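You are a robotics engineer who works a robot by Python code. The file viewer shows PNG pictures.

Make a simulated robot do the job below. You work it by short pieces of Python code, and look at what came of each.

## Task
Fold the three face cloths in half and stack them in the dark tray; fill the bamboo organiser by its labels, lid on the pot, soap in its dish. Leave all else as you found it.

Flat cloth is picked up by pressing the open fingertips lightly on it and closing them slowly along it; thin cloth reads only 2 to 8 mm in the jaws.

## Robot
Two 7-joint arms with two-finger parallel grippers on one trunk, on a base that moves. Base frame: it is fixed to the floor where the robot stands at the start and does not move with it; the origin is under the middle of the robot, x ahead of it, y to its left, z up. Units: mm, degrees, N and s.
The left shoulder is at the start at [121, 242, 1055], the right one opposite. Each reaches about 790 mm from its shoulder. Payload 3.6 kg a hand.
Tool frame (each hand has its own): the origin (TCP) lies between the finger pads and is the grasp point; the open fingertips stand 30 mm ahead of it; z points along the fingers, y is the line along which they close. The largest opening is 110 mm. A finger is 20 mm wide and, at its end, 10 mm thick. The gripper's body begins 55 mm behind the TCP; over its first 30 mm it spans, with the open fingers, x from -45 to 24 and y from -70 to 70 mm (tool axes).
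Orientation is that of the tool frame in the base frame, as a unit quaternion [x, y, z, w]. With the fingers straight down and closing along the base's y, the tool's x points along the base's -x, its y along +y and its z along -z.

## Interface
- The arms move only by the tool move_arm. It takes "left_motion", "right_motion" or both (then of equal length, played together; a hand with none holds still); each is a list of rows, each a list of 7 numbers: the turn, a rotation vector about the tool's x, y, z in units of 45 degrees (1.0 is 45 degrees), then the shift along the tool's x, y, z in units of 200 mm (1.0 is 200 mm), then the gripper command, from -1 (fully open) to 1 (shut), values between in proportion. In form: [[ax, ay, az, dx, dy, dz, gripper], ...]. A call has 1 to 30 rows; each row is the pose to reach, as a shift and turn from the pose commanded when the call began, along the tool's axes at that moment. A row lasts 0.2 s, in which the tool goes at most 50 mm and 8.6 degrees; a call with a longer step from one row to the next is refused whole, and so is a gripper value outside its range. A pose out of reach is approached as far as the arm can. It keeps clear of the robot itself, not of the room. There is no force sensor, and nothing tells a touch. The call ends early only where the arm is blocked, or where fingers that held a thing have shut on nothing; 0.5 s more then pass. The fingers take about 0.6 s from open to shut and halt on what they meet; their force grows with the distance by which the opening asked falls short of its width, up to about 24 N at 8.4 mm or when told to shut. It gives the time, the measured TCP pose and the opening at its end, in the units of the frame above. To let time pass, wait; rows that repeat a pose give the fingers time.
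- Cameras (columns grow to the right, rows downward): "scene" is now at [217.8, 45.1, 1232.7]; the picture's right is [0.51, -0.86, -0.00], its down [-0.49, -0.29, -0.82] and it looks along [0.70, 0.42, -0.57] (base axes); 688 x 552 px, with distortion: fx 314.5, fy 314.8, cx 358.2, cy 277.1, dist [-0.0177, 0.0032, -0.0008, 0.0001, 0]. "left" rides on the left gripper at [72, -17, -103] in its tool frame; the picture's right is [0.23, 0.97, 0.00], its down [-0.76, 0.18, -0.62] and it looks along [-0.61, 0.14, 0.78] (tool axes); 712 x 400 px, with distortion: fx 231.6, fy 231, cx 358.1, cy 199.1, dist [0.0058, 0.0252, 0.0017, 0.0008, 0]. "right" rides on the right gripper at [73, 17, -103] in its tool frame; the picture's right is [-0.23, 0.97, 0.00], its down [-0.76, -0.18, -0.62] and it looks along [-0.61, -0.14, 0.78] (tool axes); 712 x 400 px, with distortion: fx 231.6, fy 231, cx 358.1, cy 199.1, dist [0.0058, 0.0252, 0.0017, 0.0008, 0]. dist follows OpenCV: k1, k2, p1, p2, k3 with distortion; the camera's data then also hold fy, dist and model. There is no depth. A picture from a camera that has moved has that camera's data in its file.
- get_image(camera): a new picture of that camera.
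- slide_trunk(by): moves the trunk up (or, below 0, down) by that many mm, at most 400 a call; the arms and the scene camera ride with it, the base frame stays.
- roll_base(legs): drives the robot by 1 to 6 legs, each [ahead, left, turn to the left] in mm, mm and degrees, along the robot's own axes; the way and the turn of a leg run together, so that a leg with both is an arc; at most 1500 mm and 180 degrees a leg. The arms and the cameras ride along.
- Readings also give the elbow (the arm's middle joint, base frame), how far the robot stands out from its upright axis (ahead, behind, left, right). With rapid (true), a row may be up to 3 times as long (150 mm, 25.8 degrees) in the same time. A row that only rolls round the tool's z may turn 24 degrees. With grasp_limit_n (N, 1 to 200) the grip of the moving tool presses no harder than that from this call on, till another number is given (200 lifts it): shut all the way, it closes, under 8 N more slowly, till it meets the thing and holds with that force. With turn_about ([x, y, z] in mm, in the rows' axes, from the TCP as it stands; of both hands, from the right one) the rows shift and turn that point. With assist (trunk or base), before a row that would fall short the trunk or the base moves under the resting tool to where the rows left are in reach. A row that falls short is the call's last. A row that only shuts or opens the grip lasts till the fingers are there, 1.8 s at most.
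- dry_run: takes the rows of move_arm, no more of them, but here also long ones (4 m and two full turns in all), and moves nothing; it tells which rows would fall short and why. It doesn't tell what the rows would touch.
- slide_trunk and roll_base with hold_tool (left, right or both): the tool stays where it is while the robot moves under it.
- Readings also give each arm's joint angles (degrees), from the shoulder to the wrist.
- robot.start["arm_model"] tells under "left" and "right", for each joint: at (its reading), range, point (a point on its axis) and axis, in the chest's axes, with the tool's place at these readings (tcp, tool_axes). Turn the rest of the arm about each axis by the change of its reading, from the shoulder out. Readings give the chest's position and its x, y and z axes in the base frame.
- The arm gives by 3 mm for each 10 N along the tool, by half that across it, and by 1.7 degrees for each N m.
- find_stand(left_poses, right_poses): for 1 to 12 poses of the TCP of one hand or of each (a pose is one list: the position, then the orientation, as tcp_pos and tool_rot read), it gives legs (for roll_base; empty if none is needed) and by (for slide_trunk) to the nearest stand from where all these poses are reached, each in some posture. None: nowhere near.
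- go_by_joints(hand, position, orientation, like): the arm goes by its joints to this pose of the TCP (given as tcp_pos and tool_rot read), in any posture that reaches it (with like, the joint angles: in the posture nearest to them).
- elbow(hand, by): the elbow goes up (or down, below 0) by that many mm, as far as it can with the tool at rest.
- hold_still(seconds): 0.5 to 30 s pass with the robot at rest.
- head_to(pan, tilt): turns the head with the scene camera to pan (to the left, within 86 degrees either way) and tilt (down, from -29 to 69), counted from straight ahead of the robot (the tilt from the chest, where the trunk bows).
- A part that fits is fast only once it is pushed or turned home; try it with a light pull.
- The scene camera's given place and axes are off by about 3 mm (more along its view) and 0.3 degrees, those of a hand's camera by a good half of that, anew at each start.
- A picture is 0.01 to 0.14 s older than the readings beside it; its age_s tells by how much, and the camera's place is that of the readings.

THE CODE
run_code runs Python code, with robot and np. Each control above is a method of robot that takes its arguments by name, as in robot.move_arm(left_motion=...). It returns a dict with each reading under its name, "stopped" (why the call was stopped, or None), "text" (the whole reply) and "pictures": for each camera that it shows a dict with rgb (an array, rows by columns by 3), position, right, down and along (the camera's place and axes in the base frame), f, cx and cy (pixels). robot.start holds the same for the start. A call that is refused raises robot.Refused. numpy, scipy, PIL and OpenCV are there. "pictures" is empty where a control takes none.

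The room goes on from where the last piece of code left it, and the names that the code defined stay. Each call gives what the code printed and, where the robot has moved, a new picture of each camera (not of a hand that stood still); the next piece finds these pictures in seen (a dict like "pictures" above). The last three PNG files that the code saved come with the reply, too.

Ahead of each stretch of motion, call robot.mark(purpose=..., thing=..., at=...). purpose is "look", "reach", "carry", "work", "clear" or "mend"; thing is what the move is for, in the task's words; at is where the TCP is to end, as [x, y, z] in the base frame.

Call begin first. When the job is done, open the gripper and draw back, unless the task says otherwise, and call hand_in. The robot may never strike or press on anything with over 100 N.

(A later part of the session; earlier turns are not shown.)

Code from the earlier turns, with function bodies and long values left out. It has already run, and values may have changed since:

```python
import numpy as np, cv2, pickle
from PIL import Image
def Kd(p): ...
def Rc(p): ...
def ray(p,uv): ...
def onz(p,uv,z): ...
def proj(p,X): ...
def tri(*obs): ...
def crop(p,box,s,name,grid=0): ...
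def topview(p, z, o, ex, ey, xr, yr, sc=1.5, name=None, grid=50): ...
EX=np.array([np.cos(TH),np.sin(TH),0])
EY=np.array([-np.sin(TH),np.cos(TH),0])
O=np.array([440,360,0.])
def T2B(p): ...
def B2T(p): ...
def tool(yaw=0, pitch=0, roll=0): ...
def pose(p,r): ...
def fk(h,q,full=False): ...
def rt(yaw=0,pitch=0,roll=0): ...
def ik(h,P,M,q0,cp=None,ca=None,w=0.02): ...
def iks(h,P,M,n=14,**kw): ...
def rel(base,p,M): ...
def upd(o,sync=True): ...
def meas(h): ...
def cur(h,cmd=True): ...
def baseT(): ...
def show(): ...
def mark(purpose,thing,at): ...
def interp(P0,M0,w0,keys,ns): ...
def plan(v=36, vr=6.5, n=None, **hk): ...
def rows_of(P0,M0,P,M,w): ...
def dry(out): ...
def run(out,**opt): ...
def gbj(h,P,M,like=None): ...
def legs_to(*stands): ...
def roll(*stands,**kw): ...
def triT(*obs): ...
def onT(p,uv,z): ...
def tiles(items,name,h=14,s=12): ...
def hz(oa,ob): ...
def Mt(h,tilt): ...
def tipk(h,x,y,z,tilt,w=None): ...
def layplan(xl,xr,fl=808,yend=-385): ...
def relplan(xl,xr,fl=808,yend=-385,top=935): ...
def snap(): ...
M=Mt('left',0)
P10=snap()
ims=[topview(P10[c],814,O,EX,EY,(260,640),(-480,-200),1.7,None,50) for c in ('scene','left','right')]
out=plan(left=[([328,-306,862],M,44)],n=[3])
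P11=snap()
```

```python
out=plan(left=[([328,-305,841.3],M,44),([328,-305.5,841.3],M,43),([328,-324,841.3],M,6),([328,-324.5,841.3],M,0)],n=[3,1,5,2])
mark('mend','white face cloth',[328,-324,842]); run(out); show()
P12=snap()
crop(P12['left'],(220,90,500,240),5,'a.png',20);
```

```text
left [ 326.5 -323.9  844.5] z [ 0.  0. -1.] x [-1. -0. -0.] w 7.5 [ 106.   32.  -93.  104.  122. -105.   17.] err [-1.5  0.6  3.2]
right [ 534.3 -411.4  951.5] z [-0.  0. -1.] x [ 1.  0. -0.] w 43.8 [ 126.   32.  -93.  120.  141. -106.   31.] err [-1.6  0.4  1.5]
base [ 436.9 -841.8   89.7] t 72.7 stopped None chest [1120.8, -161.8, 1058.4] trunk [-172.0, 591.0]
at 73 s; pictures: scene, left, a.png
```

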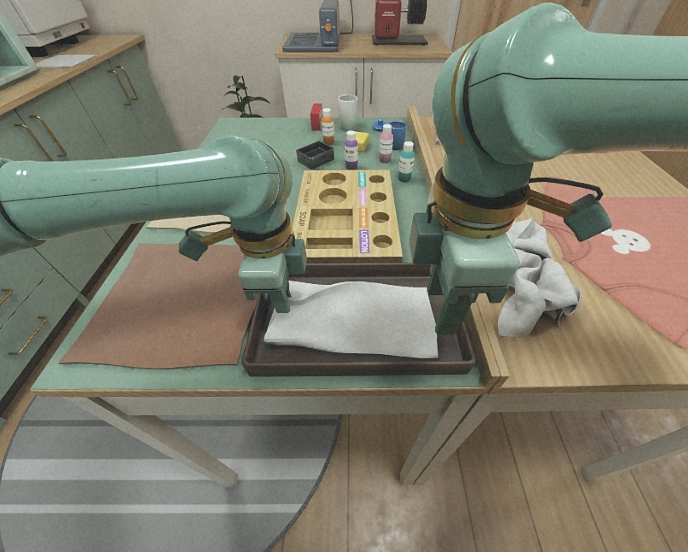

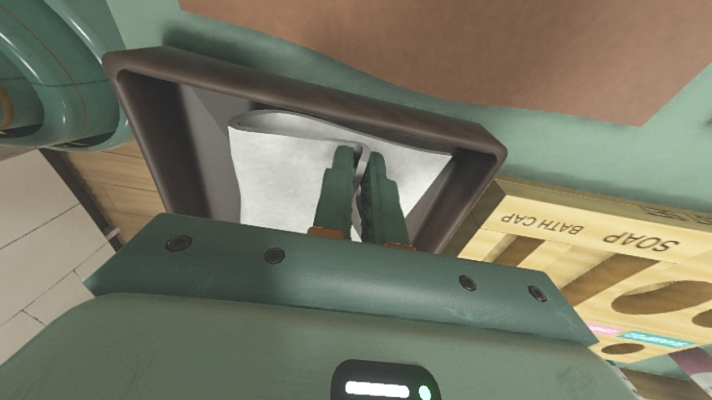

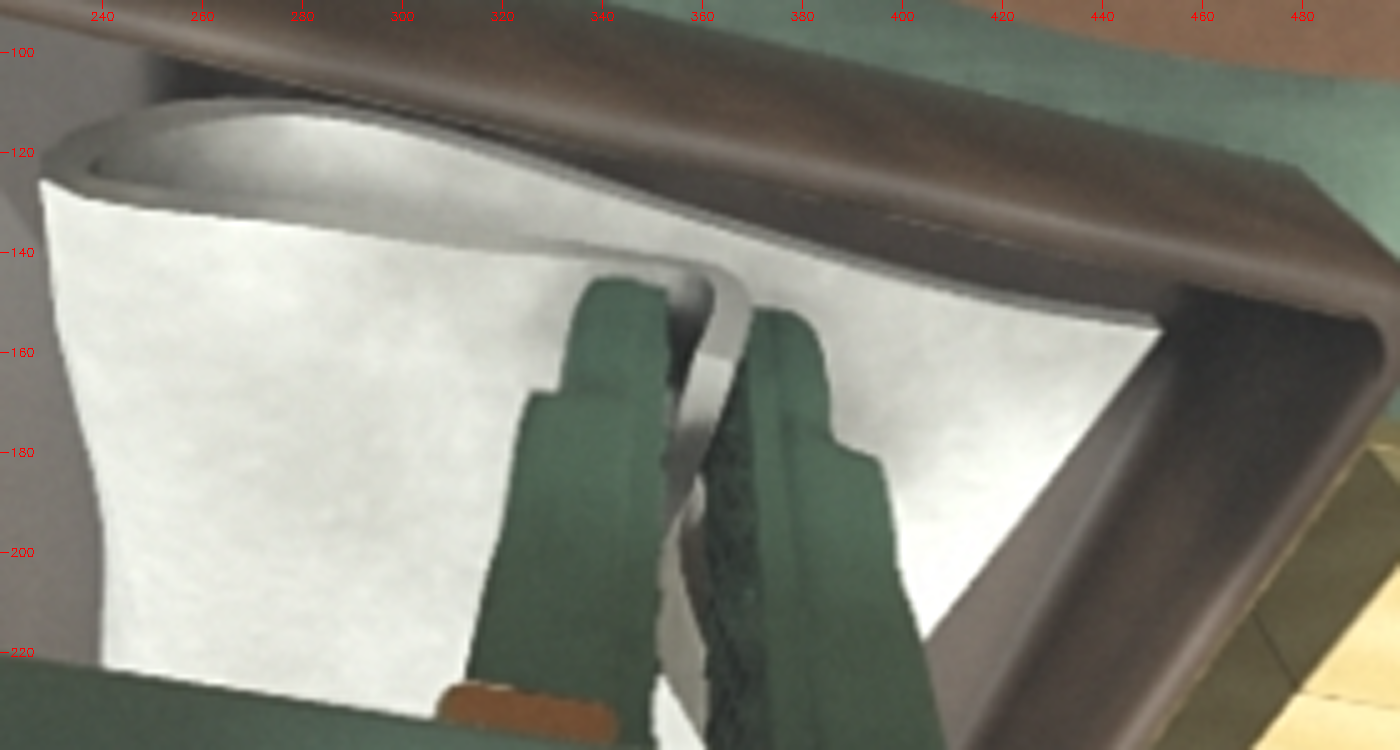

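```python
out=plan(left=[([327,-320,854],M,0),([326,-295,853],M,0)],n=[2,4])
mark('mend','white face cloth',[326,-295,853]); run(out); show()
P12=snap()
crop(P12['left'],(180,90,460,240),5,'a.png',20);
ims=[topview(P12[c],813,O,EX,EY,(260,640),(-480,-200),1.7,None,50) for c in ('scene','left','right')]
Image.fromarray(np.concatenate(ims,1)).save('b.png')
```

```text
left [ 324.5 -295.6  854.4] z [ 0. -0. -1.] x [-1. -0. -0.] w 3.5 [ 107.   30.  -92.   97.  124. -107.   12.] err [-1.5 -0.6  1.4]
right [ 534.3 -411.5  951.7] z [-0.  0. -1.] x [ 1.  0. -0.] w 43.8 [ 126.   32.  -93.  120.  141. -106.   31.] err [-1.6  0.3  1.7]
base [ 436.9 -841.8   89.7] t 74.3 stopped None chest [1120.8, -161.9, 1058.4] trunk [-172.0, 591.0]
at 74 s; pictures: scene, left, a.png, b.png
```

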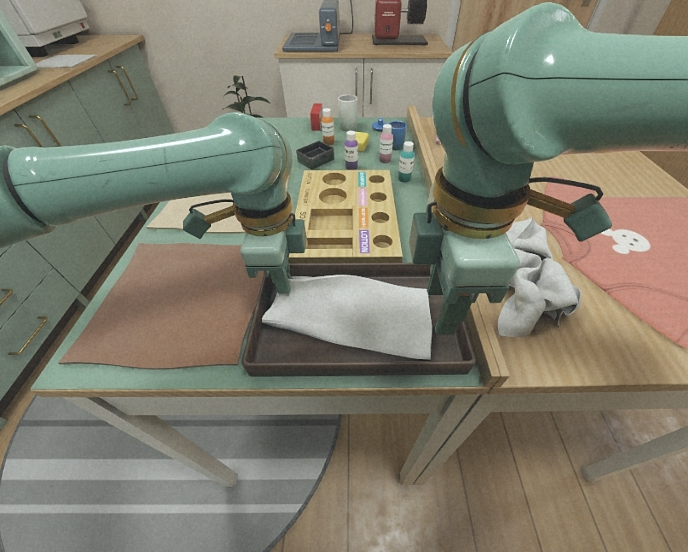

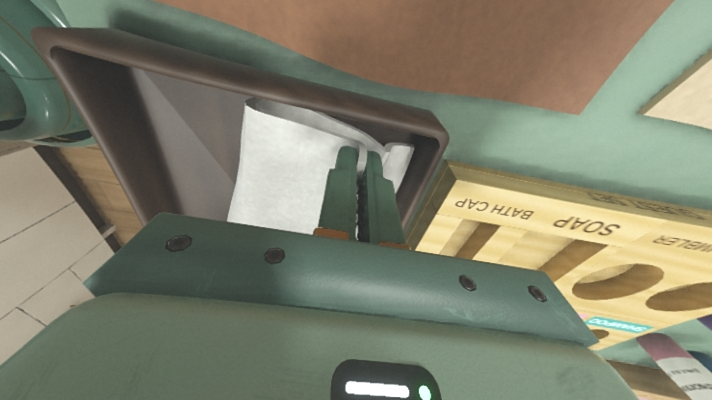

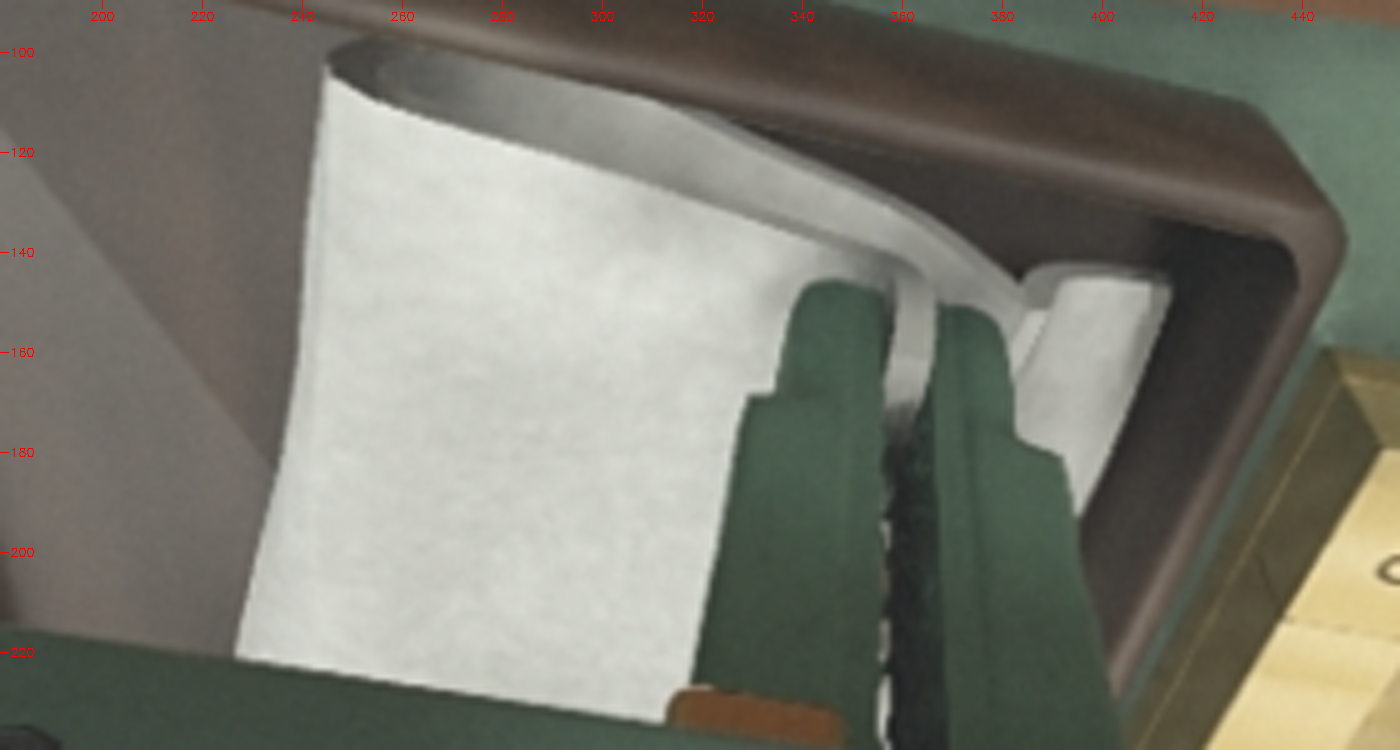

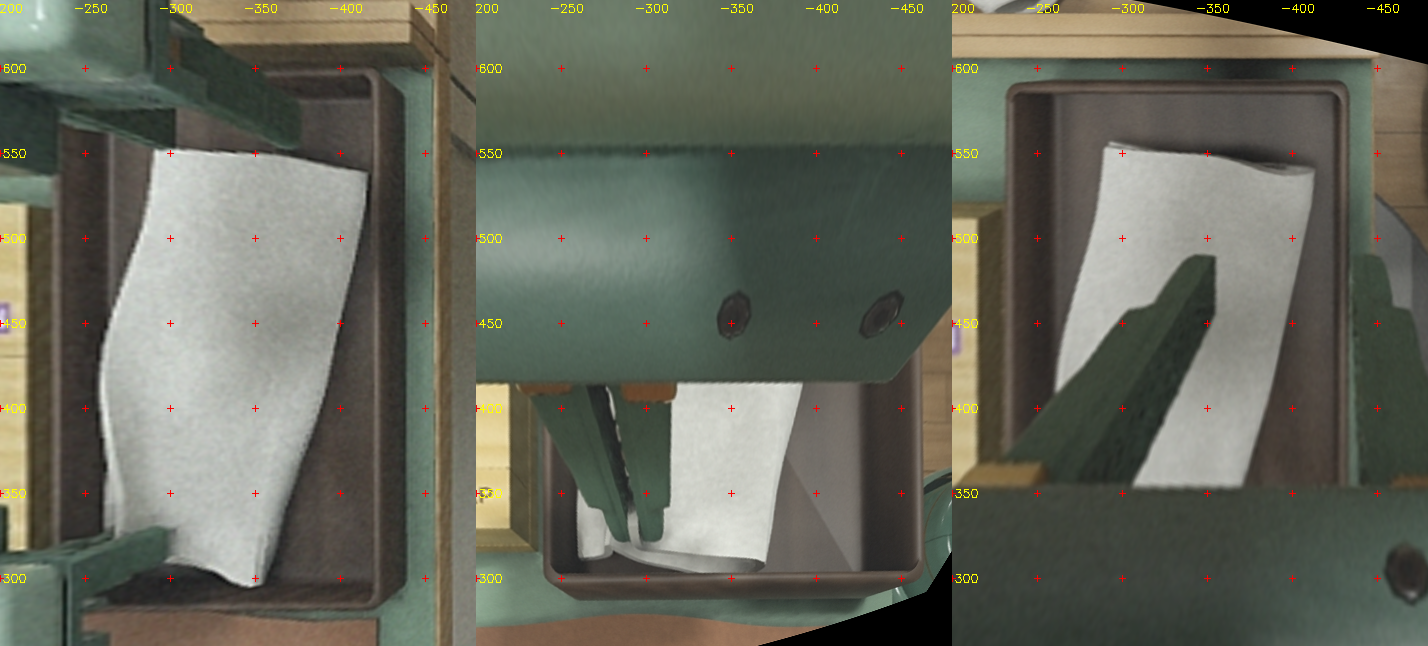

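```python
out=plan(left=[([332,-336,851],M,0)],n=[6])
mark('mend','white face cloth',[332,-336,851]); run(out); show()
P12=snap()
crop(P12['left'],(200,90,500,240),4,'a.png',20);
ims=[topview(P12[c],813,O,EX,EY,(260,640),(-480,-200),1.7,None,50) for c in ('scene','left','right')]
Image.fromarray(np.concatenate(ims,1)).save('b.png')
```

```text
left [ 330.7 -335.7  852.5] z [-0.    0.01 -1.  ] x [-1. -0.  0.] w 3.5 [ 108.   32.  -93.  107.  123. -105.   19.] err [-1.3  0.3  1.5]
right [ 534.3 -411.2  951.5] z [-0.  0. -1.] x [ 1.  0. -0.] w 43.8 [ 126.   32.  -93.  120.  141. -106.   31.] err [-1.7  0.5  1.5]
base [ 436.9 -841.8   89.7] t 75.8 stopped None chest [1120.7, -161.7, 1058.3] trunk [-172.0, 591.0]
at 76 s; pictures: scene, left, a.png, b.png
```

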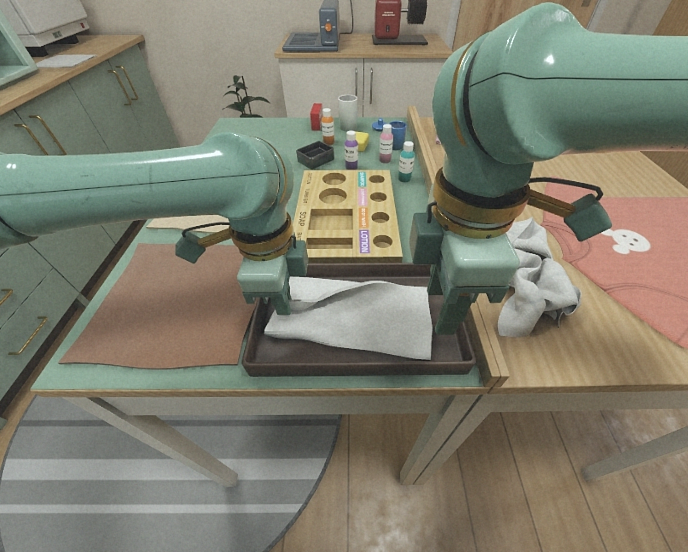

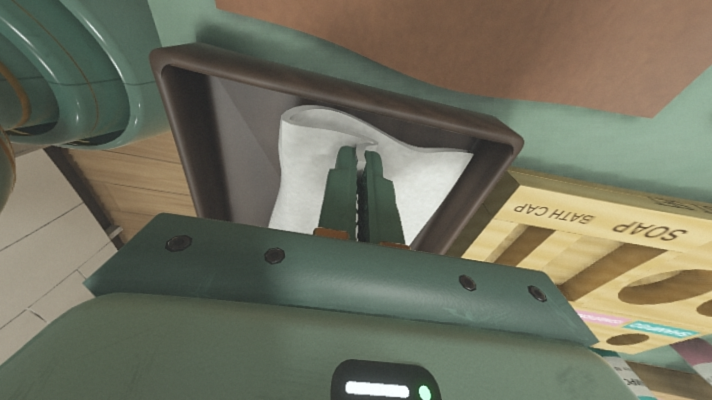

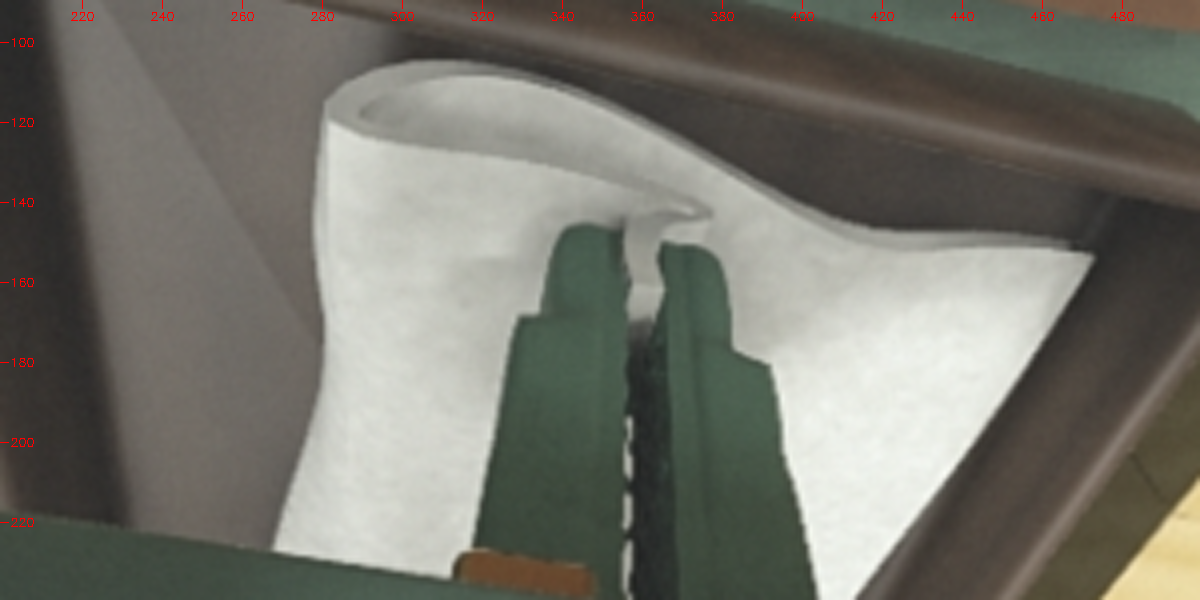

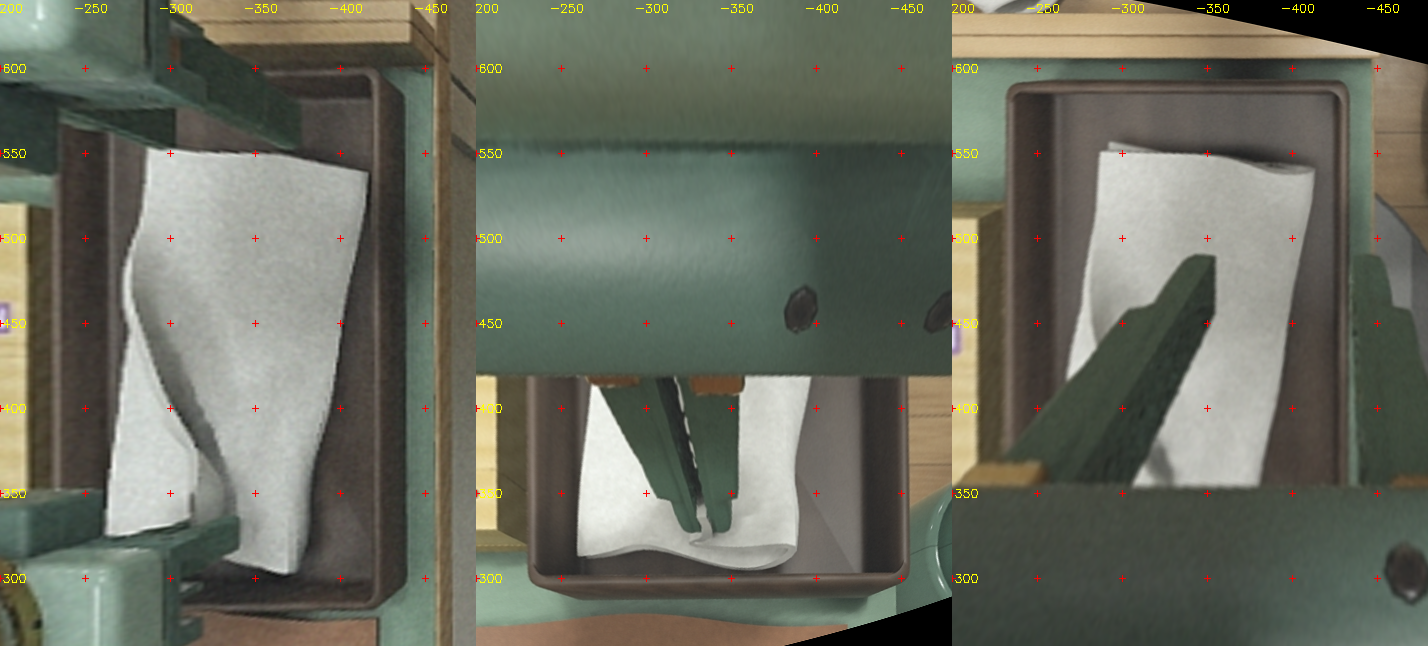

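```python
out=plan(left=[([329,-316,851],M,0),([329,-311,853],M,22),([329,-304,885],M,26),([322,-310,935],M,44)],n=[3,2,3,2])
mark('clear','white face cloth',[322,-310,935]); run(out); show()
P12=snap()
crop(P12['left'],(220,40,460,190),5,'a.png',20);
ims=[topview(P12[c],813,O,EX,EY,(260,640),(-480,-200),1.7,None,50) for c in ('scene','left','right')]
Image.fromarray(np.concatenate(ims,1)).save('b.png')
```

```text
left [ 320.8 -310.8  936.5] z [ 0.01  0.01 -1.  ] x [-1.   -0.   -0.01] w 44.0 [ 118.   31.  -92.  100.  137. -113.   16.] err [-1.2 -0.8  1.5]
right [ 534.3 -411.4  951.5] z [-0.  0. -1.] x [ 1.  0. -0.] w 43.8 [ 126.   32.  -93.  120.  141. -106.   31.] err [-1.6  0.4  1.5]
base [ 436.9 -841.8   89.7] t 78.2 stopped None chest [1120.8, -161.8, 1058.4] trunk [-172.0, 591.0]
at 78 s; pictures: scene, left, a.png, b.png
```

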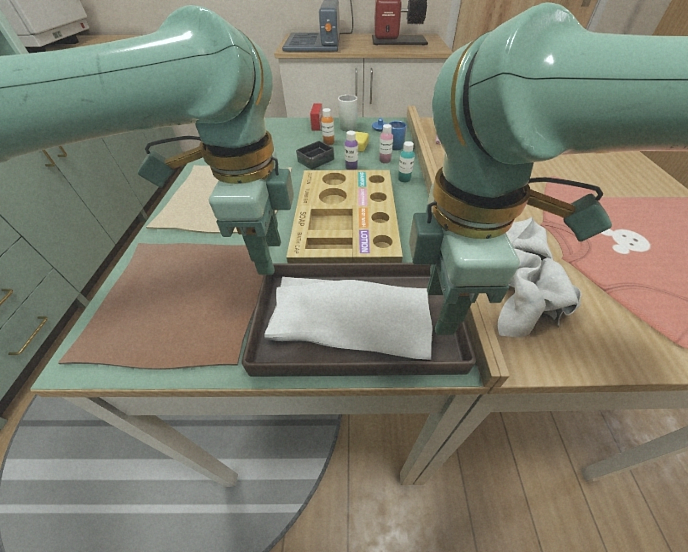

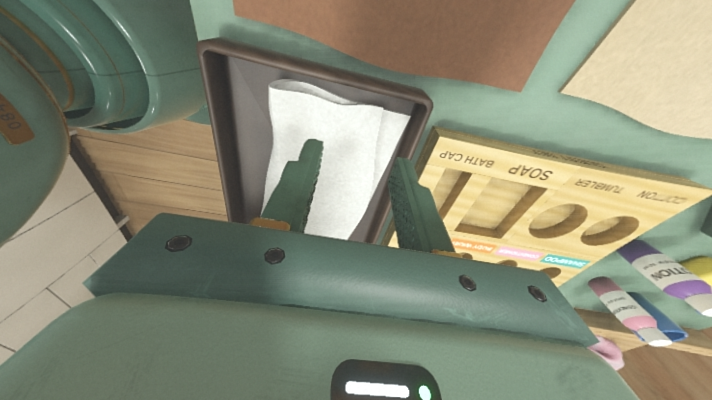

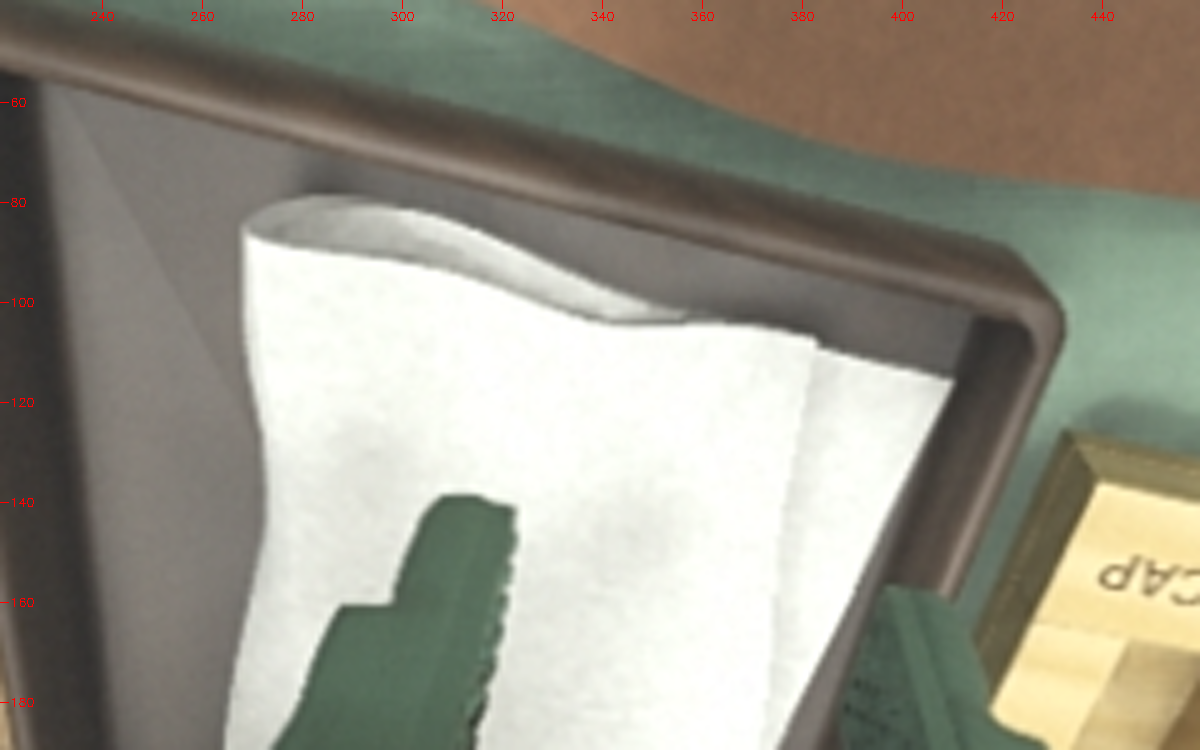

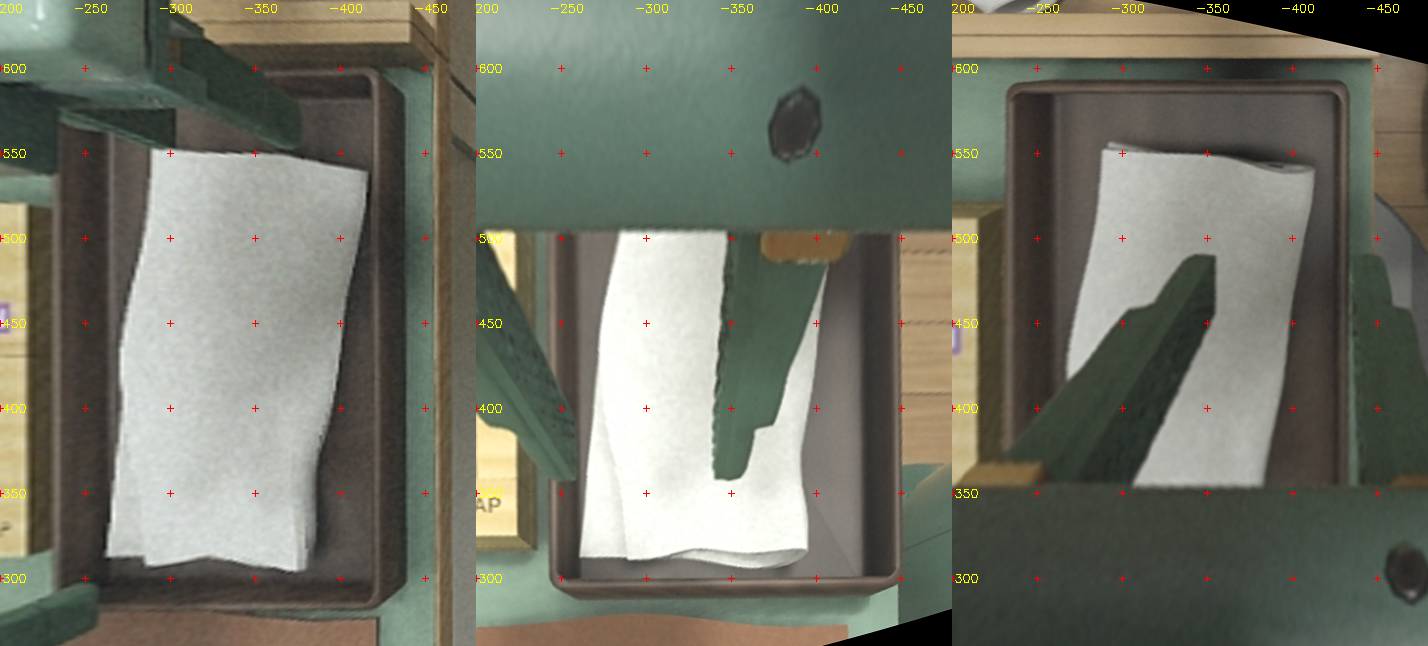

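```python
ML2,MR2=Mt('left',0),Mt('right',0)
mark('reach','brown face cloth',[152,-291,880])
roll((290,-845,90))
out=plan(left=[([37,-291,878],ML2,33)],right=[([268,-291,878],MR2,33)]); d=dry(out)
if 'every row' in d['text']: run(out); show()
Q=snap()
ims=[topview(Q[c],806,O,EX,EY,(-20,330),(-470,-120),1.5,None,50) for c in ('scene','left','right')]
Image.fromarray(np.concatenate(ims,1)).save('b.png')
```

```text
roll [ 291.5 -843.4   89.8] None 79.9
dry 6 rows: every row is in reach
left [  37.  -290.7  878.1] z [ 0. -0. -1.] x [-1. -0. -0.] w 33.0 [ 108.   49.  -89.  100.  128. -112.   -3.] err [-0.   0.3  0.1]
right [ 269.  -291.2  878.3] z [-0. -0. -1.] x [ 1. -0. -0.] w 32.8 [ 112.    6.  -94.   78.  129. -106.   15.] err [ 1.  -0.2  0.3]
base [ 292.  -843.3   89.8] t 81.6 stopped None chest [984.2, -220.4, 1058.5] trunk [-172.0, 591.0]
at 82 s; pictures: scene, right, left, b.png
```

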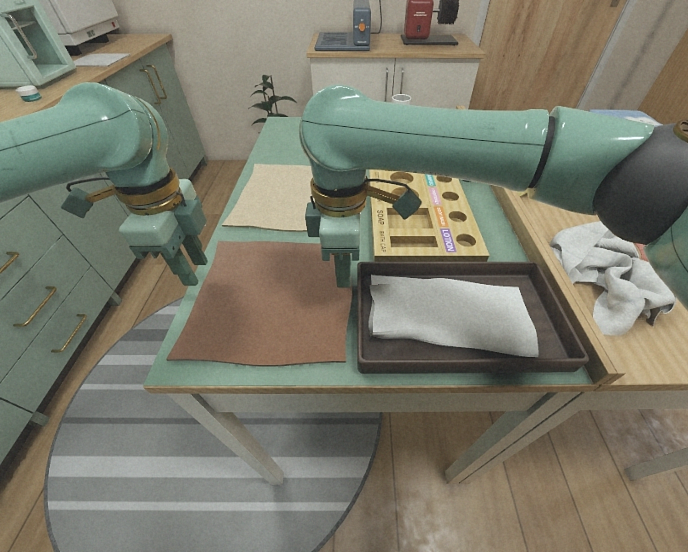

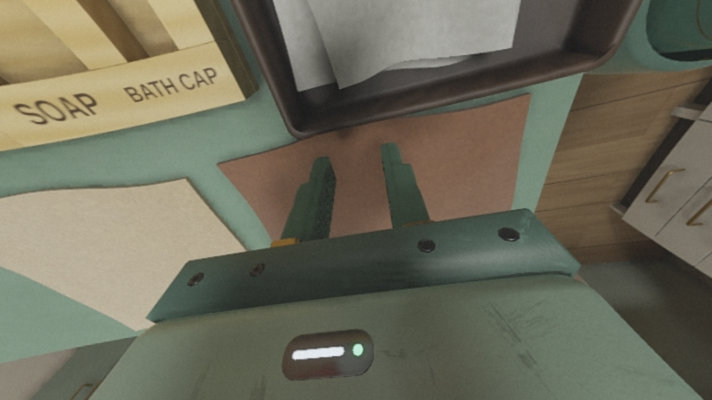

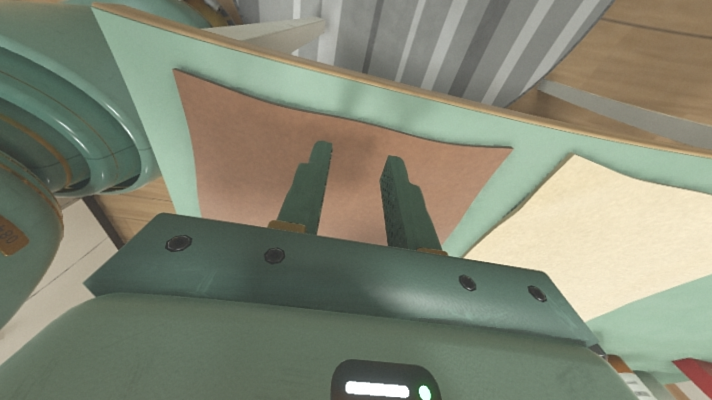

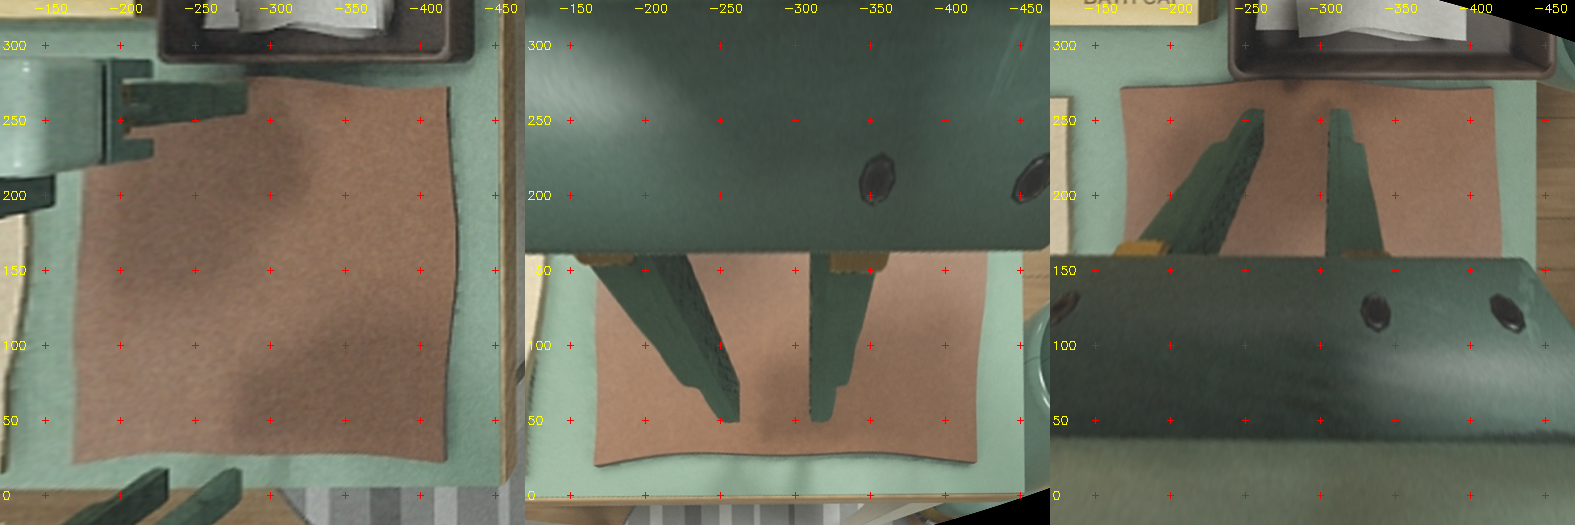

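```python
def press_pinch(pl,pr,Ml,Mr,thing,w=33,want=3.0):
    e0={h:cur(h,False)[0][2]-cur(h)[0][2] for h in('left','right')}
    mark('reach',thing,(np.array(pl)+pr)/2)
    run(plan(left=[(pl,Ml,w)],right=[(pr,Mr,w)],n=[5])); show()
    tgt={'left':np.array(pl,float),'right':np.array(pr,float)}
    for it in range(3):
        e={h:cur(h,False)[0][2]-cur(h)[0][2]-max(e0[h],0) for h in tgt}; print('press',e)
        for h in tgt: tgt[h][2]+=np.clip(e[h]-want,-3,3)
        if min(e.values())>1.5: break
        run(plan(left=[(tgt['left'],None,None)],right=[(tgt['right'],None,None)],n=[2]))
    else: return False
    mark('work',thing,(tgt['left']+tgt['right'])/2)
    run(plan(left=[(tgt['left'],None,w-3),(None,None,15),(None,None,0)],right=[(tgt['right'],None,w-3),(None,None,15),(None,None,0)],n=[1,2,2])); show()
    return True
print(press_pinch([37,-293.5,832.5],[267,-291.5,833],ML2,MR2,'brown face cloth'))
Q2=snap()
a=crop(Q2['left'],(220,80,500,220),3,'a.png',20); b=crop(Q2['right'],(220,80,500,220),3,'a.png',20)
Image.fromarray(np.concatenate([a,b],0)).save('a.png')
```

```text
left [  37.6 -293.7  835.4] z [ 0.  0. -1.] x [-1. -0. -0.] w 33.0 [ 102.   49.  -89.  100.  121. -107.   -5.] err [ 0.6 -0.2  2.9]
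right [ 268.6 -291.2  838.3] z [-0.    0.01 -1.  ] x [ 1. -0. -0.] w 32.8 [ 107.    6.  -95.   77.  123. -102.   14.] err [1.6 0.3 5.3]
base [ 292.  -843.3   89.8] t 82.9 stopped None chest [985.0, -221.6, 1059.0] trunk [-172.0, 591.0]
press {'left': np.float64(2.800000000000068), 'right': np.float64(5.0)}
left [  37.9 -293.7  835. ] z [ 0.  0. -1.] x [-1. -0. -0.] w 0.0 [ 102.   49.  -89.  100.  120. -107.   -5.] err [ 0.9 -0.2  2.7]
right [ 267.8 -291.4  838.3] z [-0.01  0.   -1.  ] x [ 1.    0.   -0.01] w 0.0 [ 107.    6.  -95.   77.  123. -102.   14.] err [0.8 0.1 3.3]
base [ 292.  -843.3   89.8] t 89.3 stopped None chest [984.6, -221.4, 1058.6] trunk [-172.0, 591.0]
True
at 89 s; pictures: scene, right, left, a.png
```

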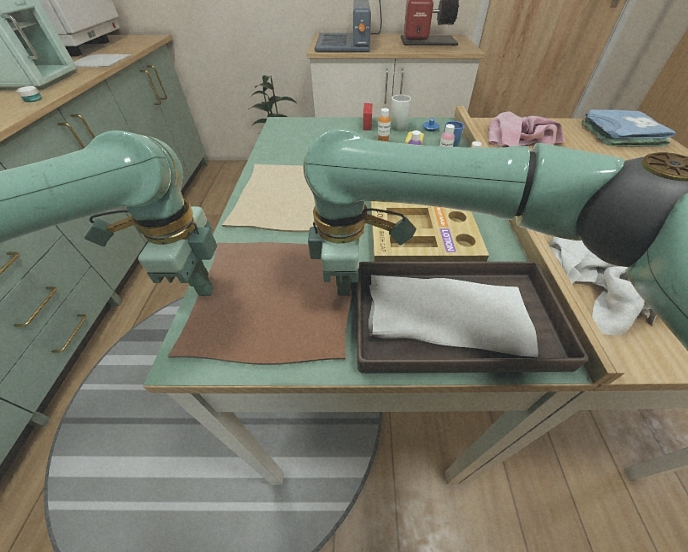

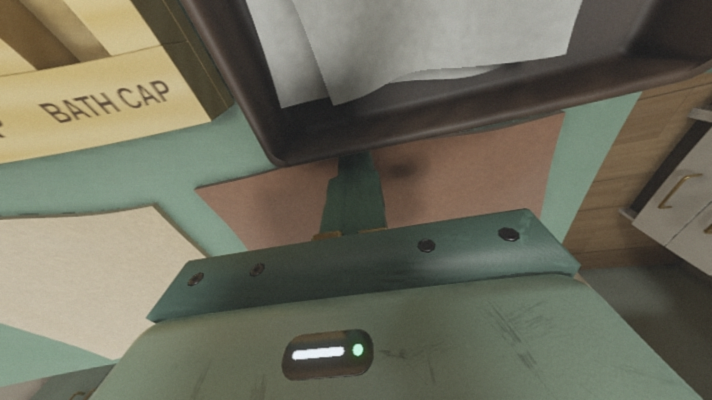

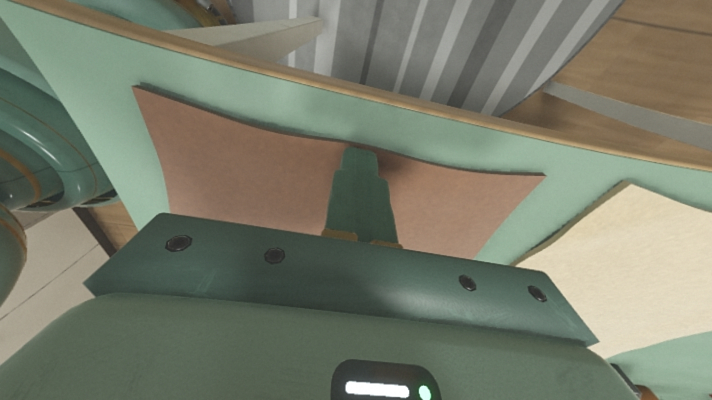

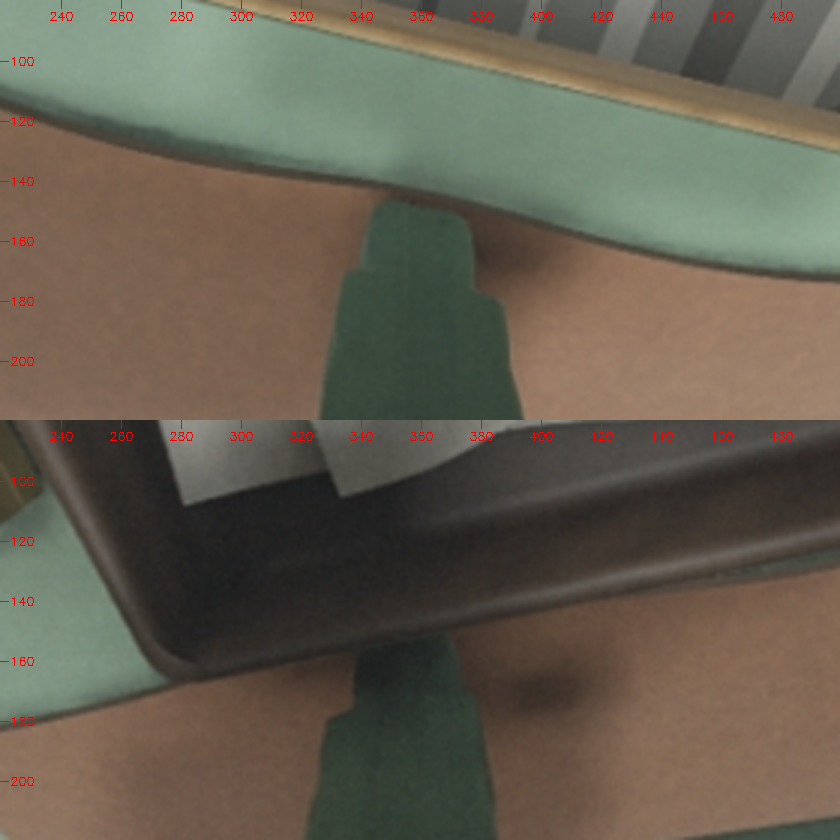

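```python
print(onT(Q2['left'],(132.5,88),807.5),onT(Q2['left'],(545.5,176),807.5),onT(Q2['right'],(194,189),806),onT(Q2['right'],(564,112),806))
print(onT(Q['left'],(173,69),807.5),onT(Q['left'],(513,149),807.5),onT(Q['right'],(217,164),806),onT(Q['right'],(531,94),806))
ims=[topview(Q2[c],807,O,EX,EY,(-20,330),(-470,-120),1.5,None,50) for c in ('scene','left','right')]
Image.fromarray(np.concatenate(ims,1)).save('b.png')
```

```text
[  22.7 -416.1  807.5] [  19.7 -170.8  807.5] [ 270.6 -171.3  806. ] [ 270.5 -410.6  806. ]
[  21.5 -419.7  807.5] [  19.7 -166.8  807.5] [ 270.9 -167.7  806. ] [ 270.3 -415.9  806. ]
at 89 s; pictures: b.png
```

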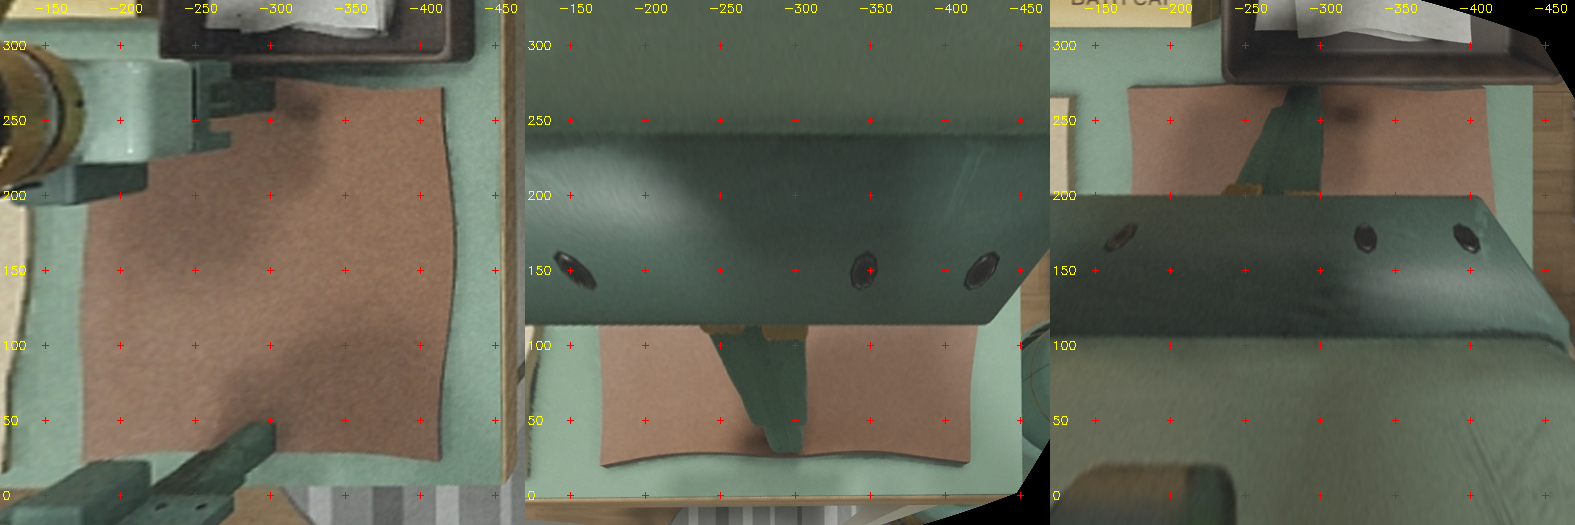

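```python
mark('mend','brown face cloth',[152,-292,835])
run(plan(left=[([38,-293.5,843],None,6),([39,-293.5,843],None,48),([39,-293.5,832],None,48)],right=[([266,-291.5,845],None,6),([264.5,-291.5,845],None,48),([264.5,-291.5,835],None,48)],n=[1,2,3])); show()
e={h:cur(h,False)[0][2]-cur(h)[0][2] for h in('left','right')}
if min(e.values())>2:
    mark('work','brown face cloth',[152,-292,835])
    run(plan(left=[(None,None,22),(None,None,0)],right=[(None,None,22),(None,None,0)],n=[2,2])); show()
Q2=snap()
a=crop(Q2['left'],(120,60,560,220),3,'a.png',20); b=crop(Q2['right'],(120,60,560,220),3,'a.png',20)
Image.fromarray(np.concatenate([a,b],0)).save('a.png')
```

```text
left [  39.9 -293.4  835. ] z [-0.    0.01 -1.  ] x [-1. -0.  0.] w 48.2 [ 102.   49.  -89.  100.  120. -107.   -4.] err [0.9 0.1 3. ]
right [ 265.2 -291.5  838.2] z [-0.01  0.01 -1.  ] x [ 1.   -0.   -0.01] w 48.2 [ 107.    5.  -95.   77.  123. -102.   14.] err [ 0.7 -0.   3.2]
base [ 292.  -843.3   89.8] t 90.8 stopped None chest [984.6, -221.3, 1058.8] trunk [-172.0, 591.0]
left [  40.4 -293.7  835. ] z [ 0.    0.01 -1.  ] x [-1.  0. -0.] w 4.8 [ 102.   49.  -89.  100.  120. -107.   -4.] err [ 1.4 -0.2  3. ]
right [ 264.9 -291.8  838.3] z [-0.01  0.01 -1.  ] x [ 1.    0.   -0.01] w 4.6 [ 107.    5.  -95.   77.  123. -102.   14.] err [ 0.4 -0.3  3.3]
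base [ 292.  -843.3   89.8] t 93.6 stopped None chest [984.5, -221.2, 1058.7] trunk [-172.0, 591.0]
at 94 s; pictures: scene, right, left, a.png
```

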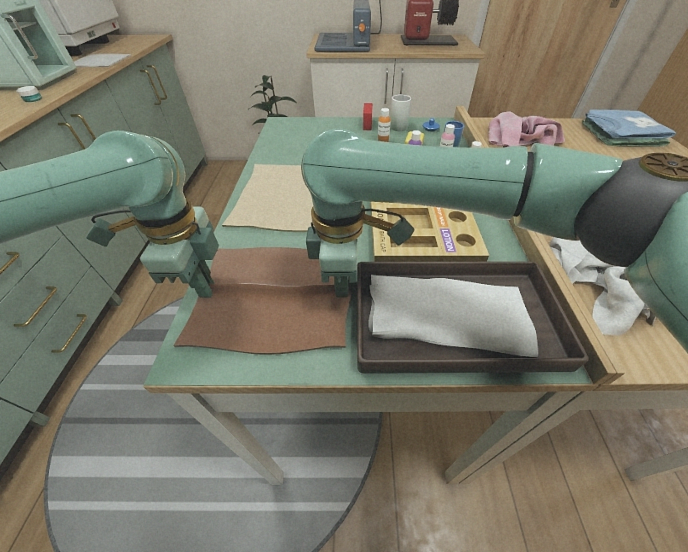

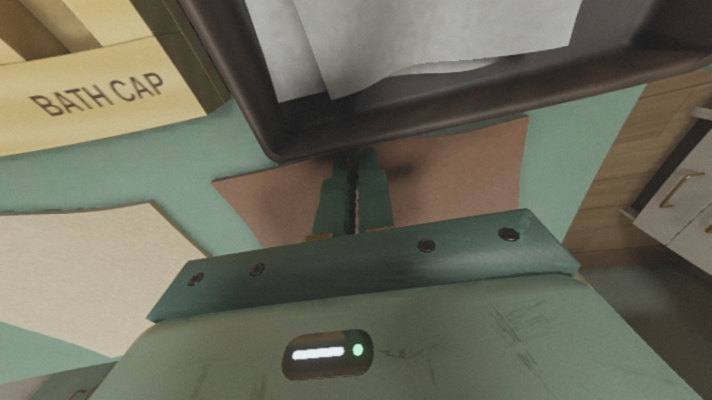

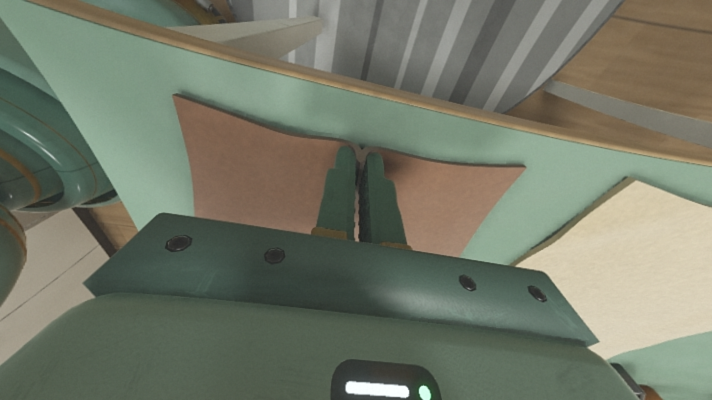

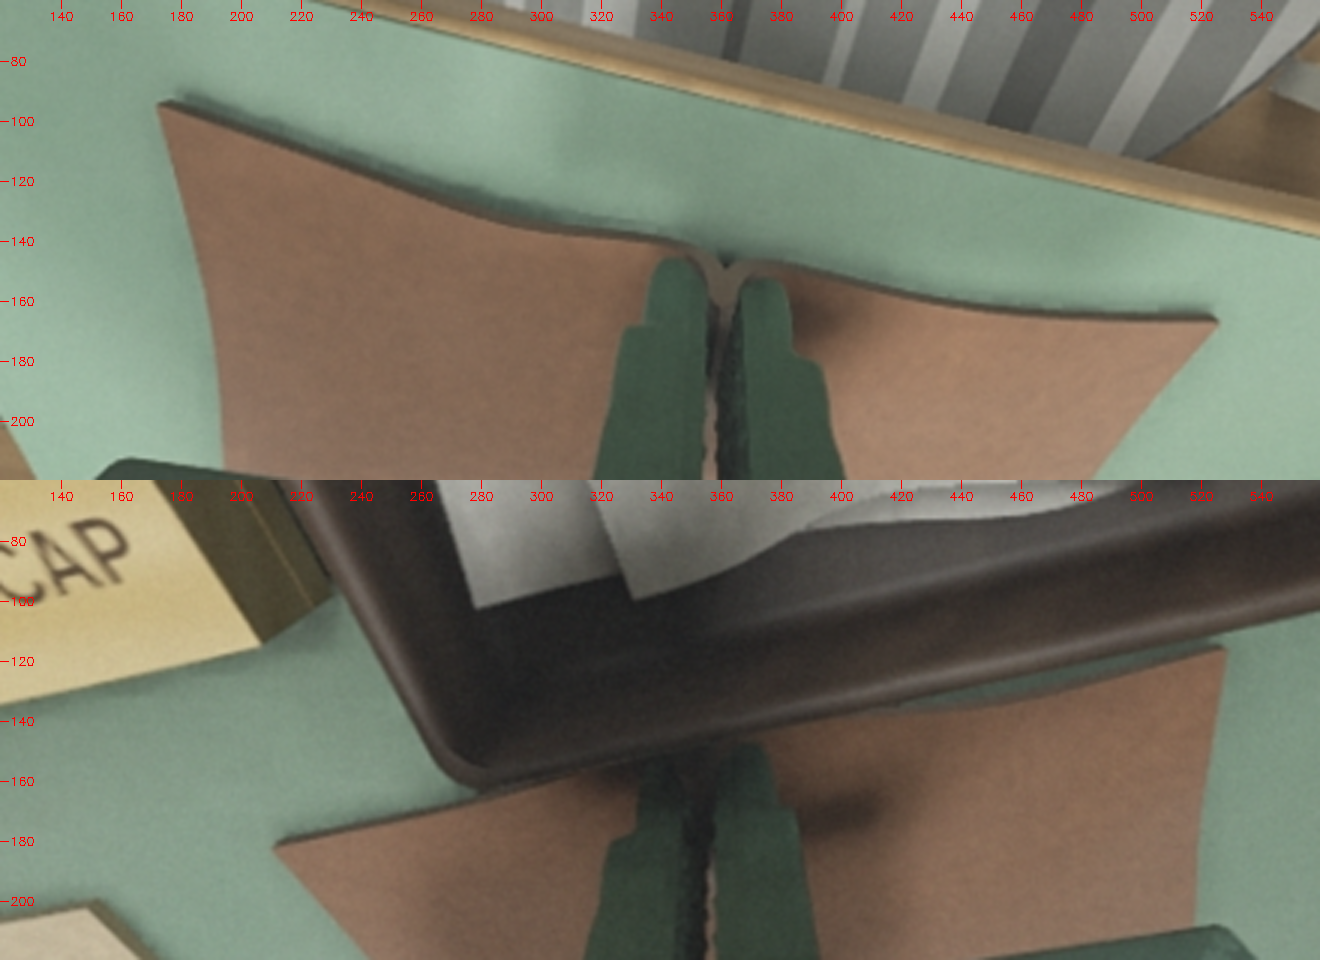

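```python
mark('work','brown face cloth',[152,-292,985])
out=plan(left=[([40,-293,975],ML2,0),([130,-275,1000],None,0),([324,-242,984],None,0)],right=[([264,-292,976],MR2,0),([354,-275,1001],None,0),([548,-242,985],None,0)],n=[6,3,7]); d=dry(out)
if 'every row' in d['text']: run(out); show()
Q3=snap()
a=crop(Q3['left'],(280,50,450,200),4,'a.png',20); b=crop(Q3['right'],(280,50,450,200),4,'a.png',20)
Image.fromarray(np.concatenate([a,b],1)).save('a.png')
```

```text
dry 16 rows: every row is in reach
left [ 324.7 -241.8  983.9] z [ 0. -0. -1.] x [-1.  0. -0.] w 4.6 [ 121.   -5.  -91.   51.  144. -120.    8.] err [ 0.7  0.2 -0.1]
right [ 548.4 -242.6  985.1] z [-0.    0.01 -1.  ] x [ 1. -0. -0.] w 4.6 [ 120.   41.  -89.   81.  143. -126.   -4.] err [ 0.4 -0.6  0.1]
base [ 292.  -843.3   89.8] t 98.0 stopped None chest [984.6, -220.4, 1058.5] trunk [-172.0, 591.0]
at 98 s; pictures: scene, right, left, a.png
```

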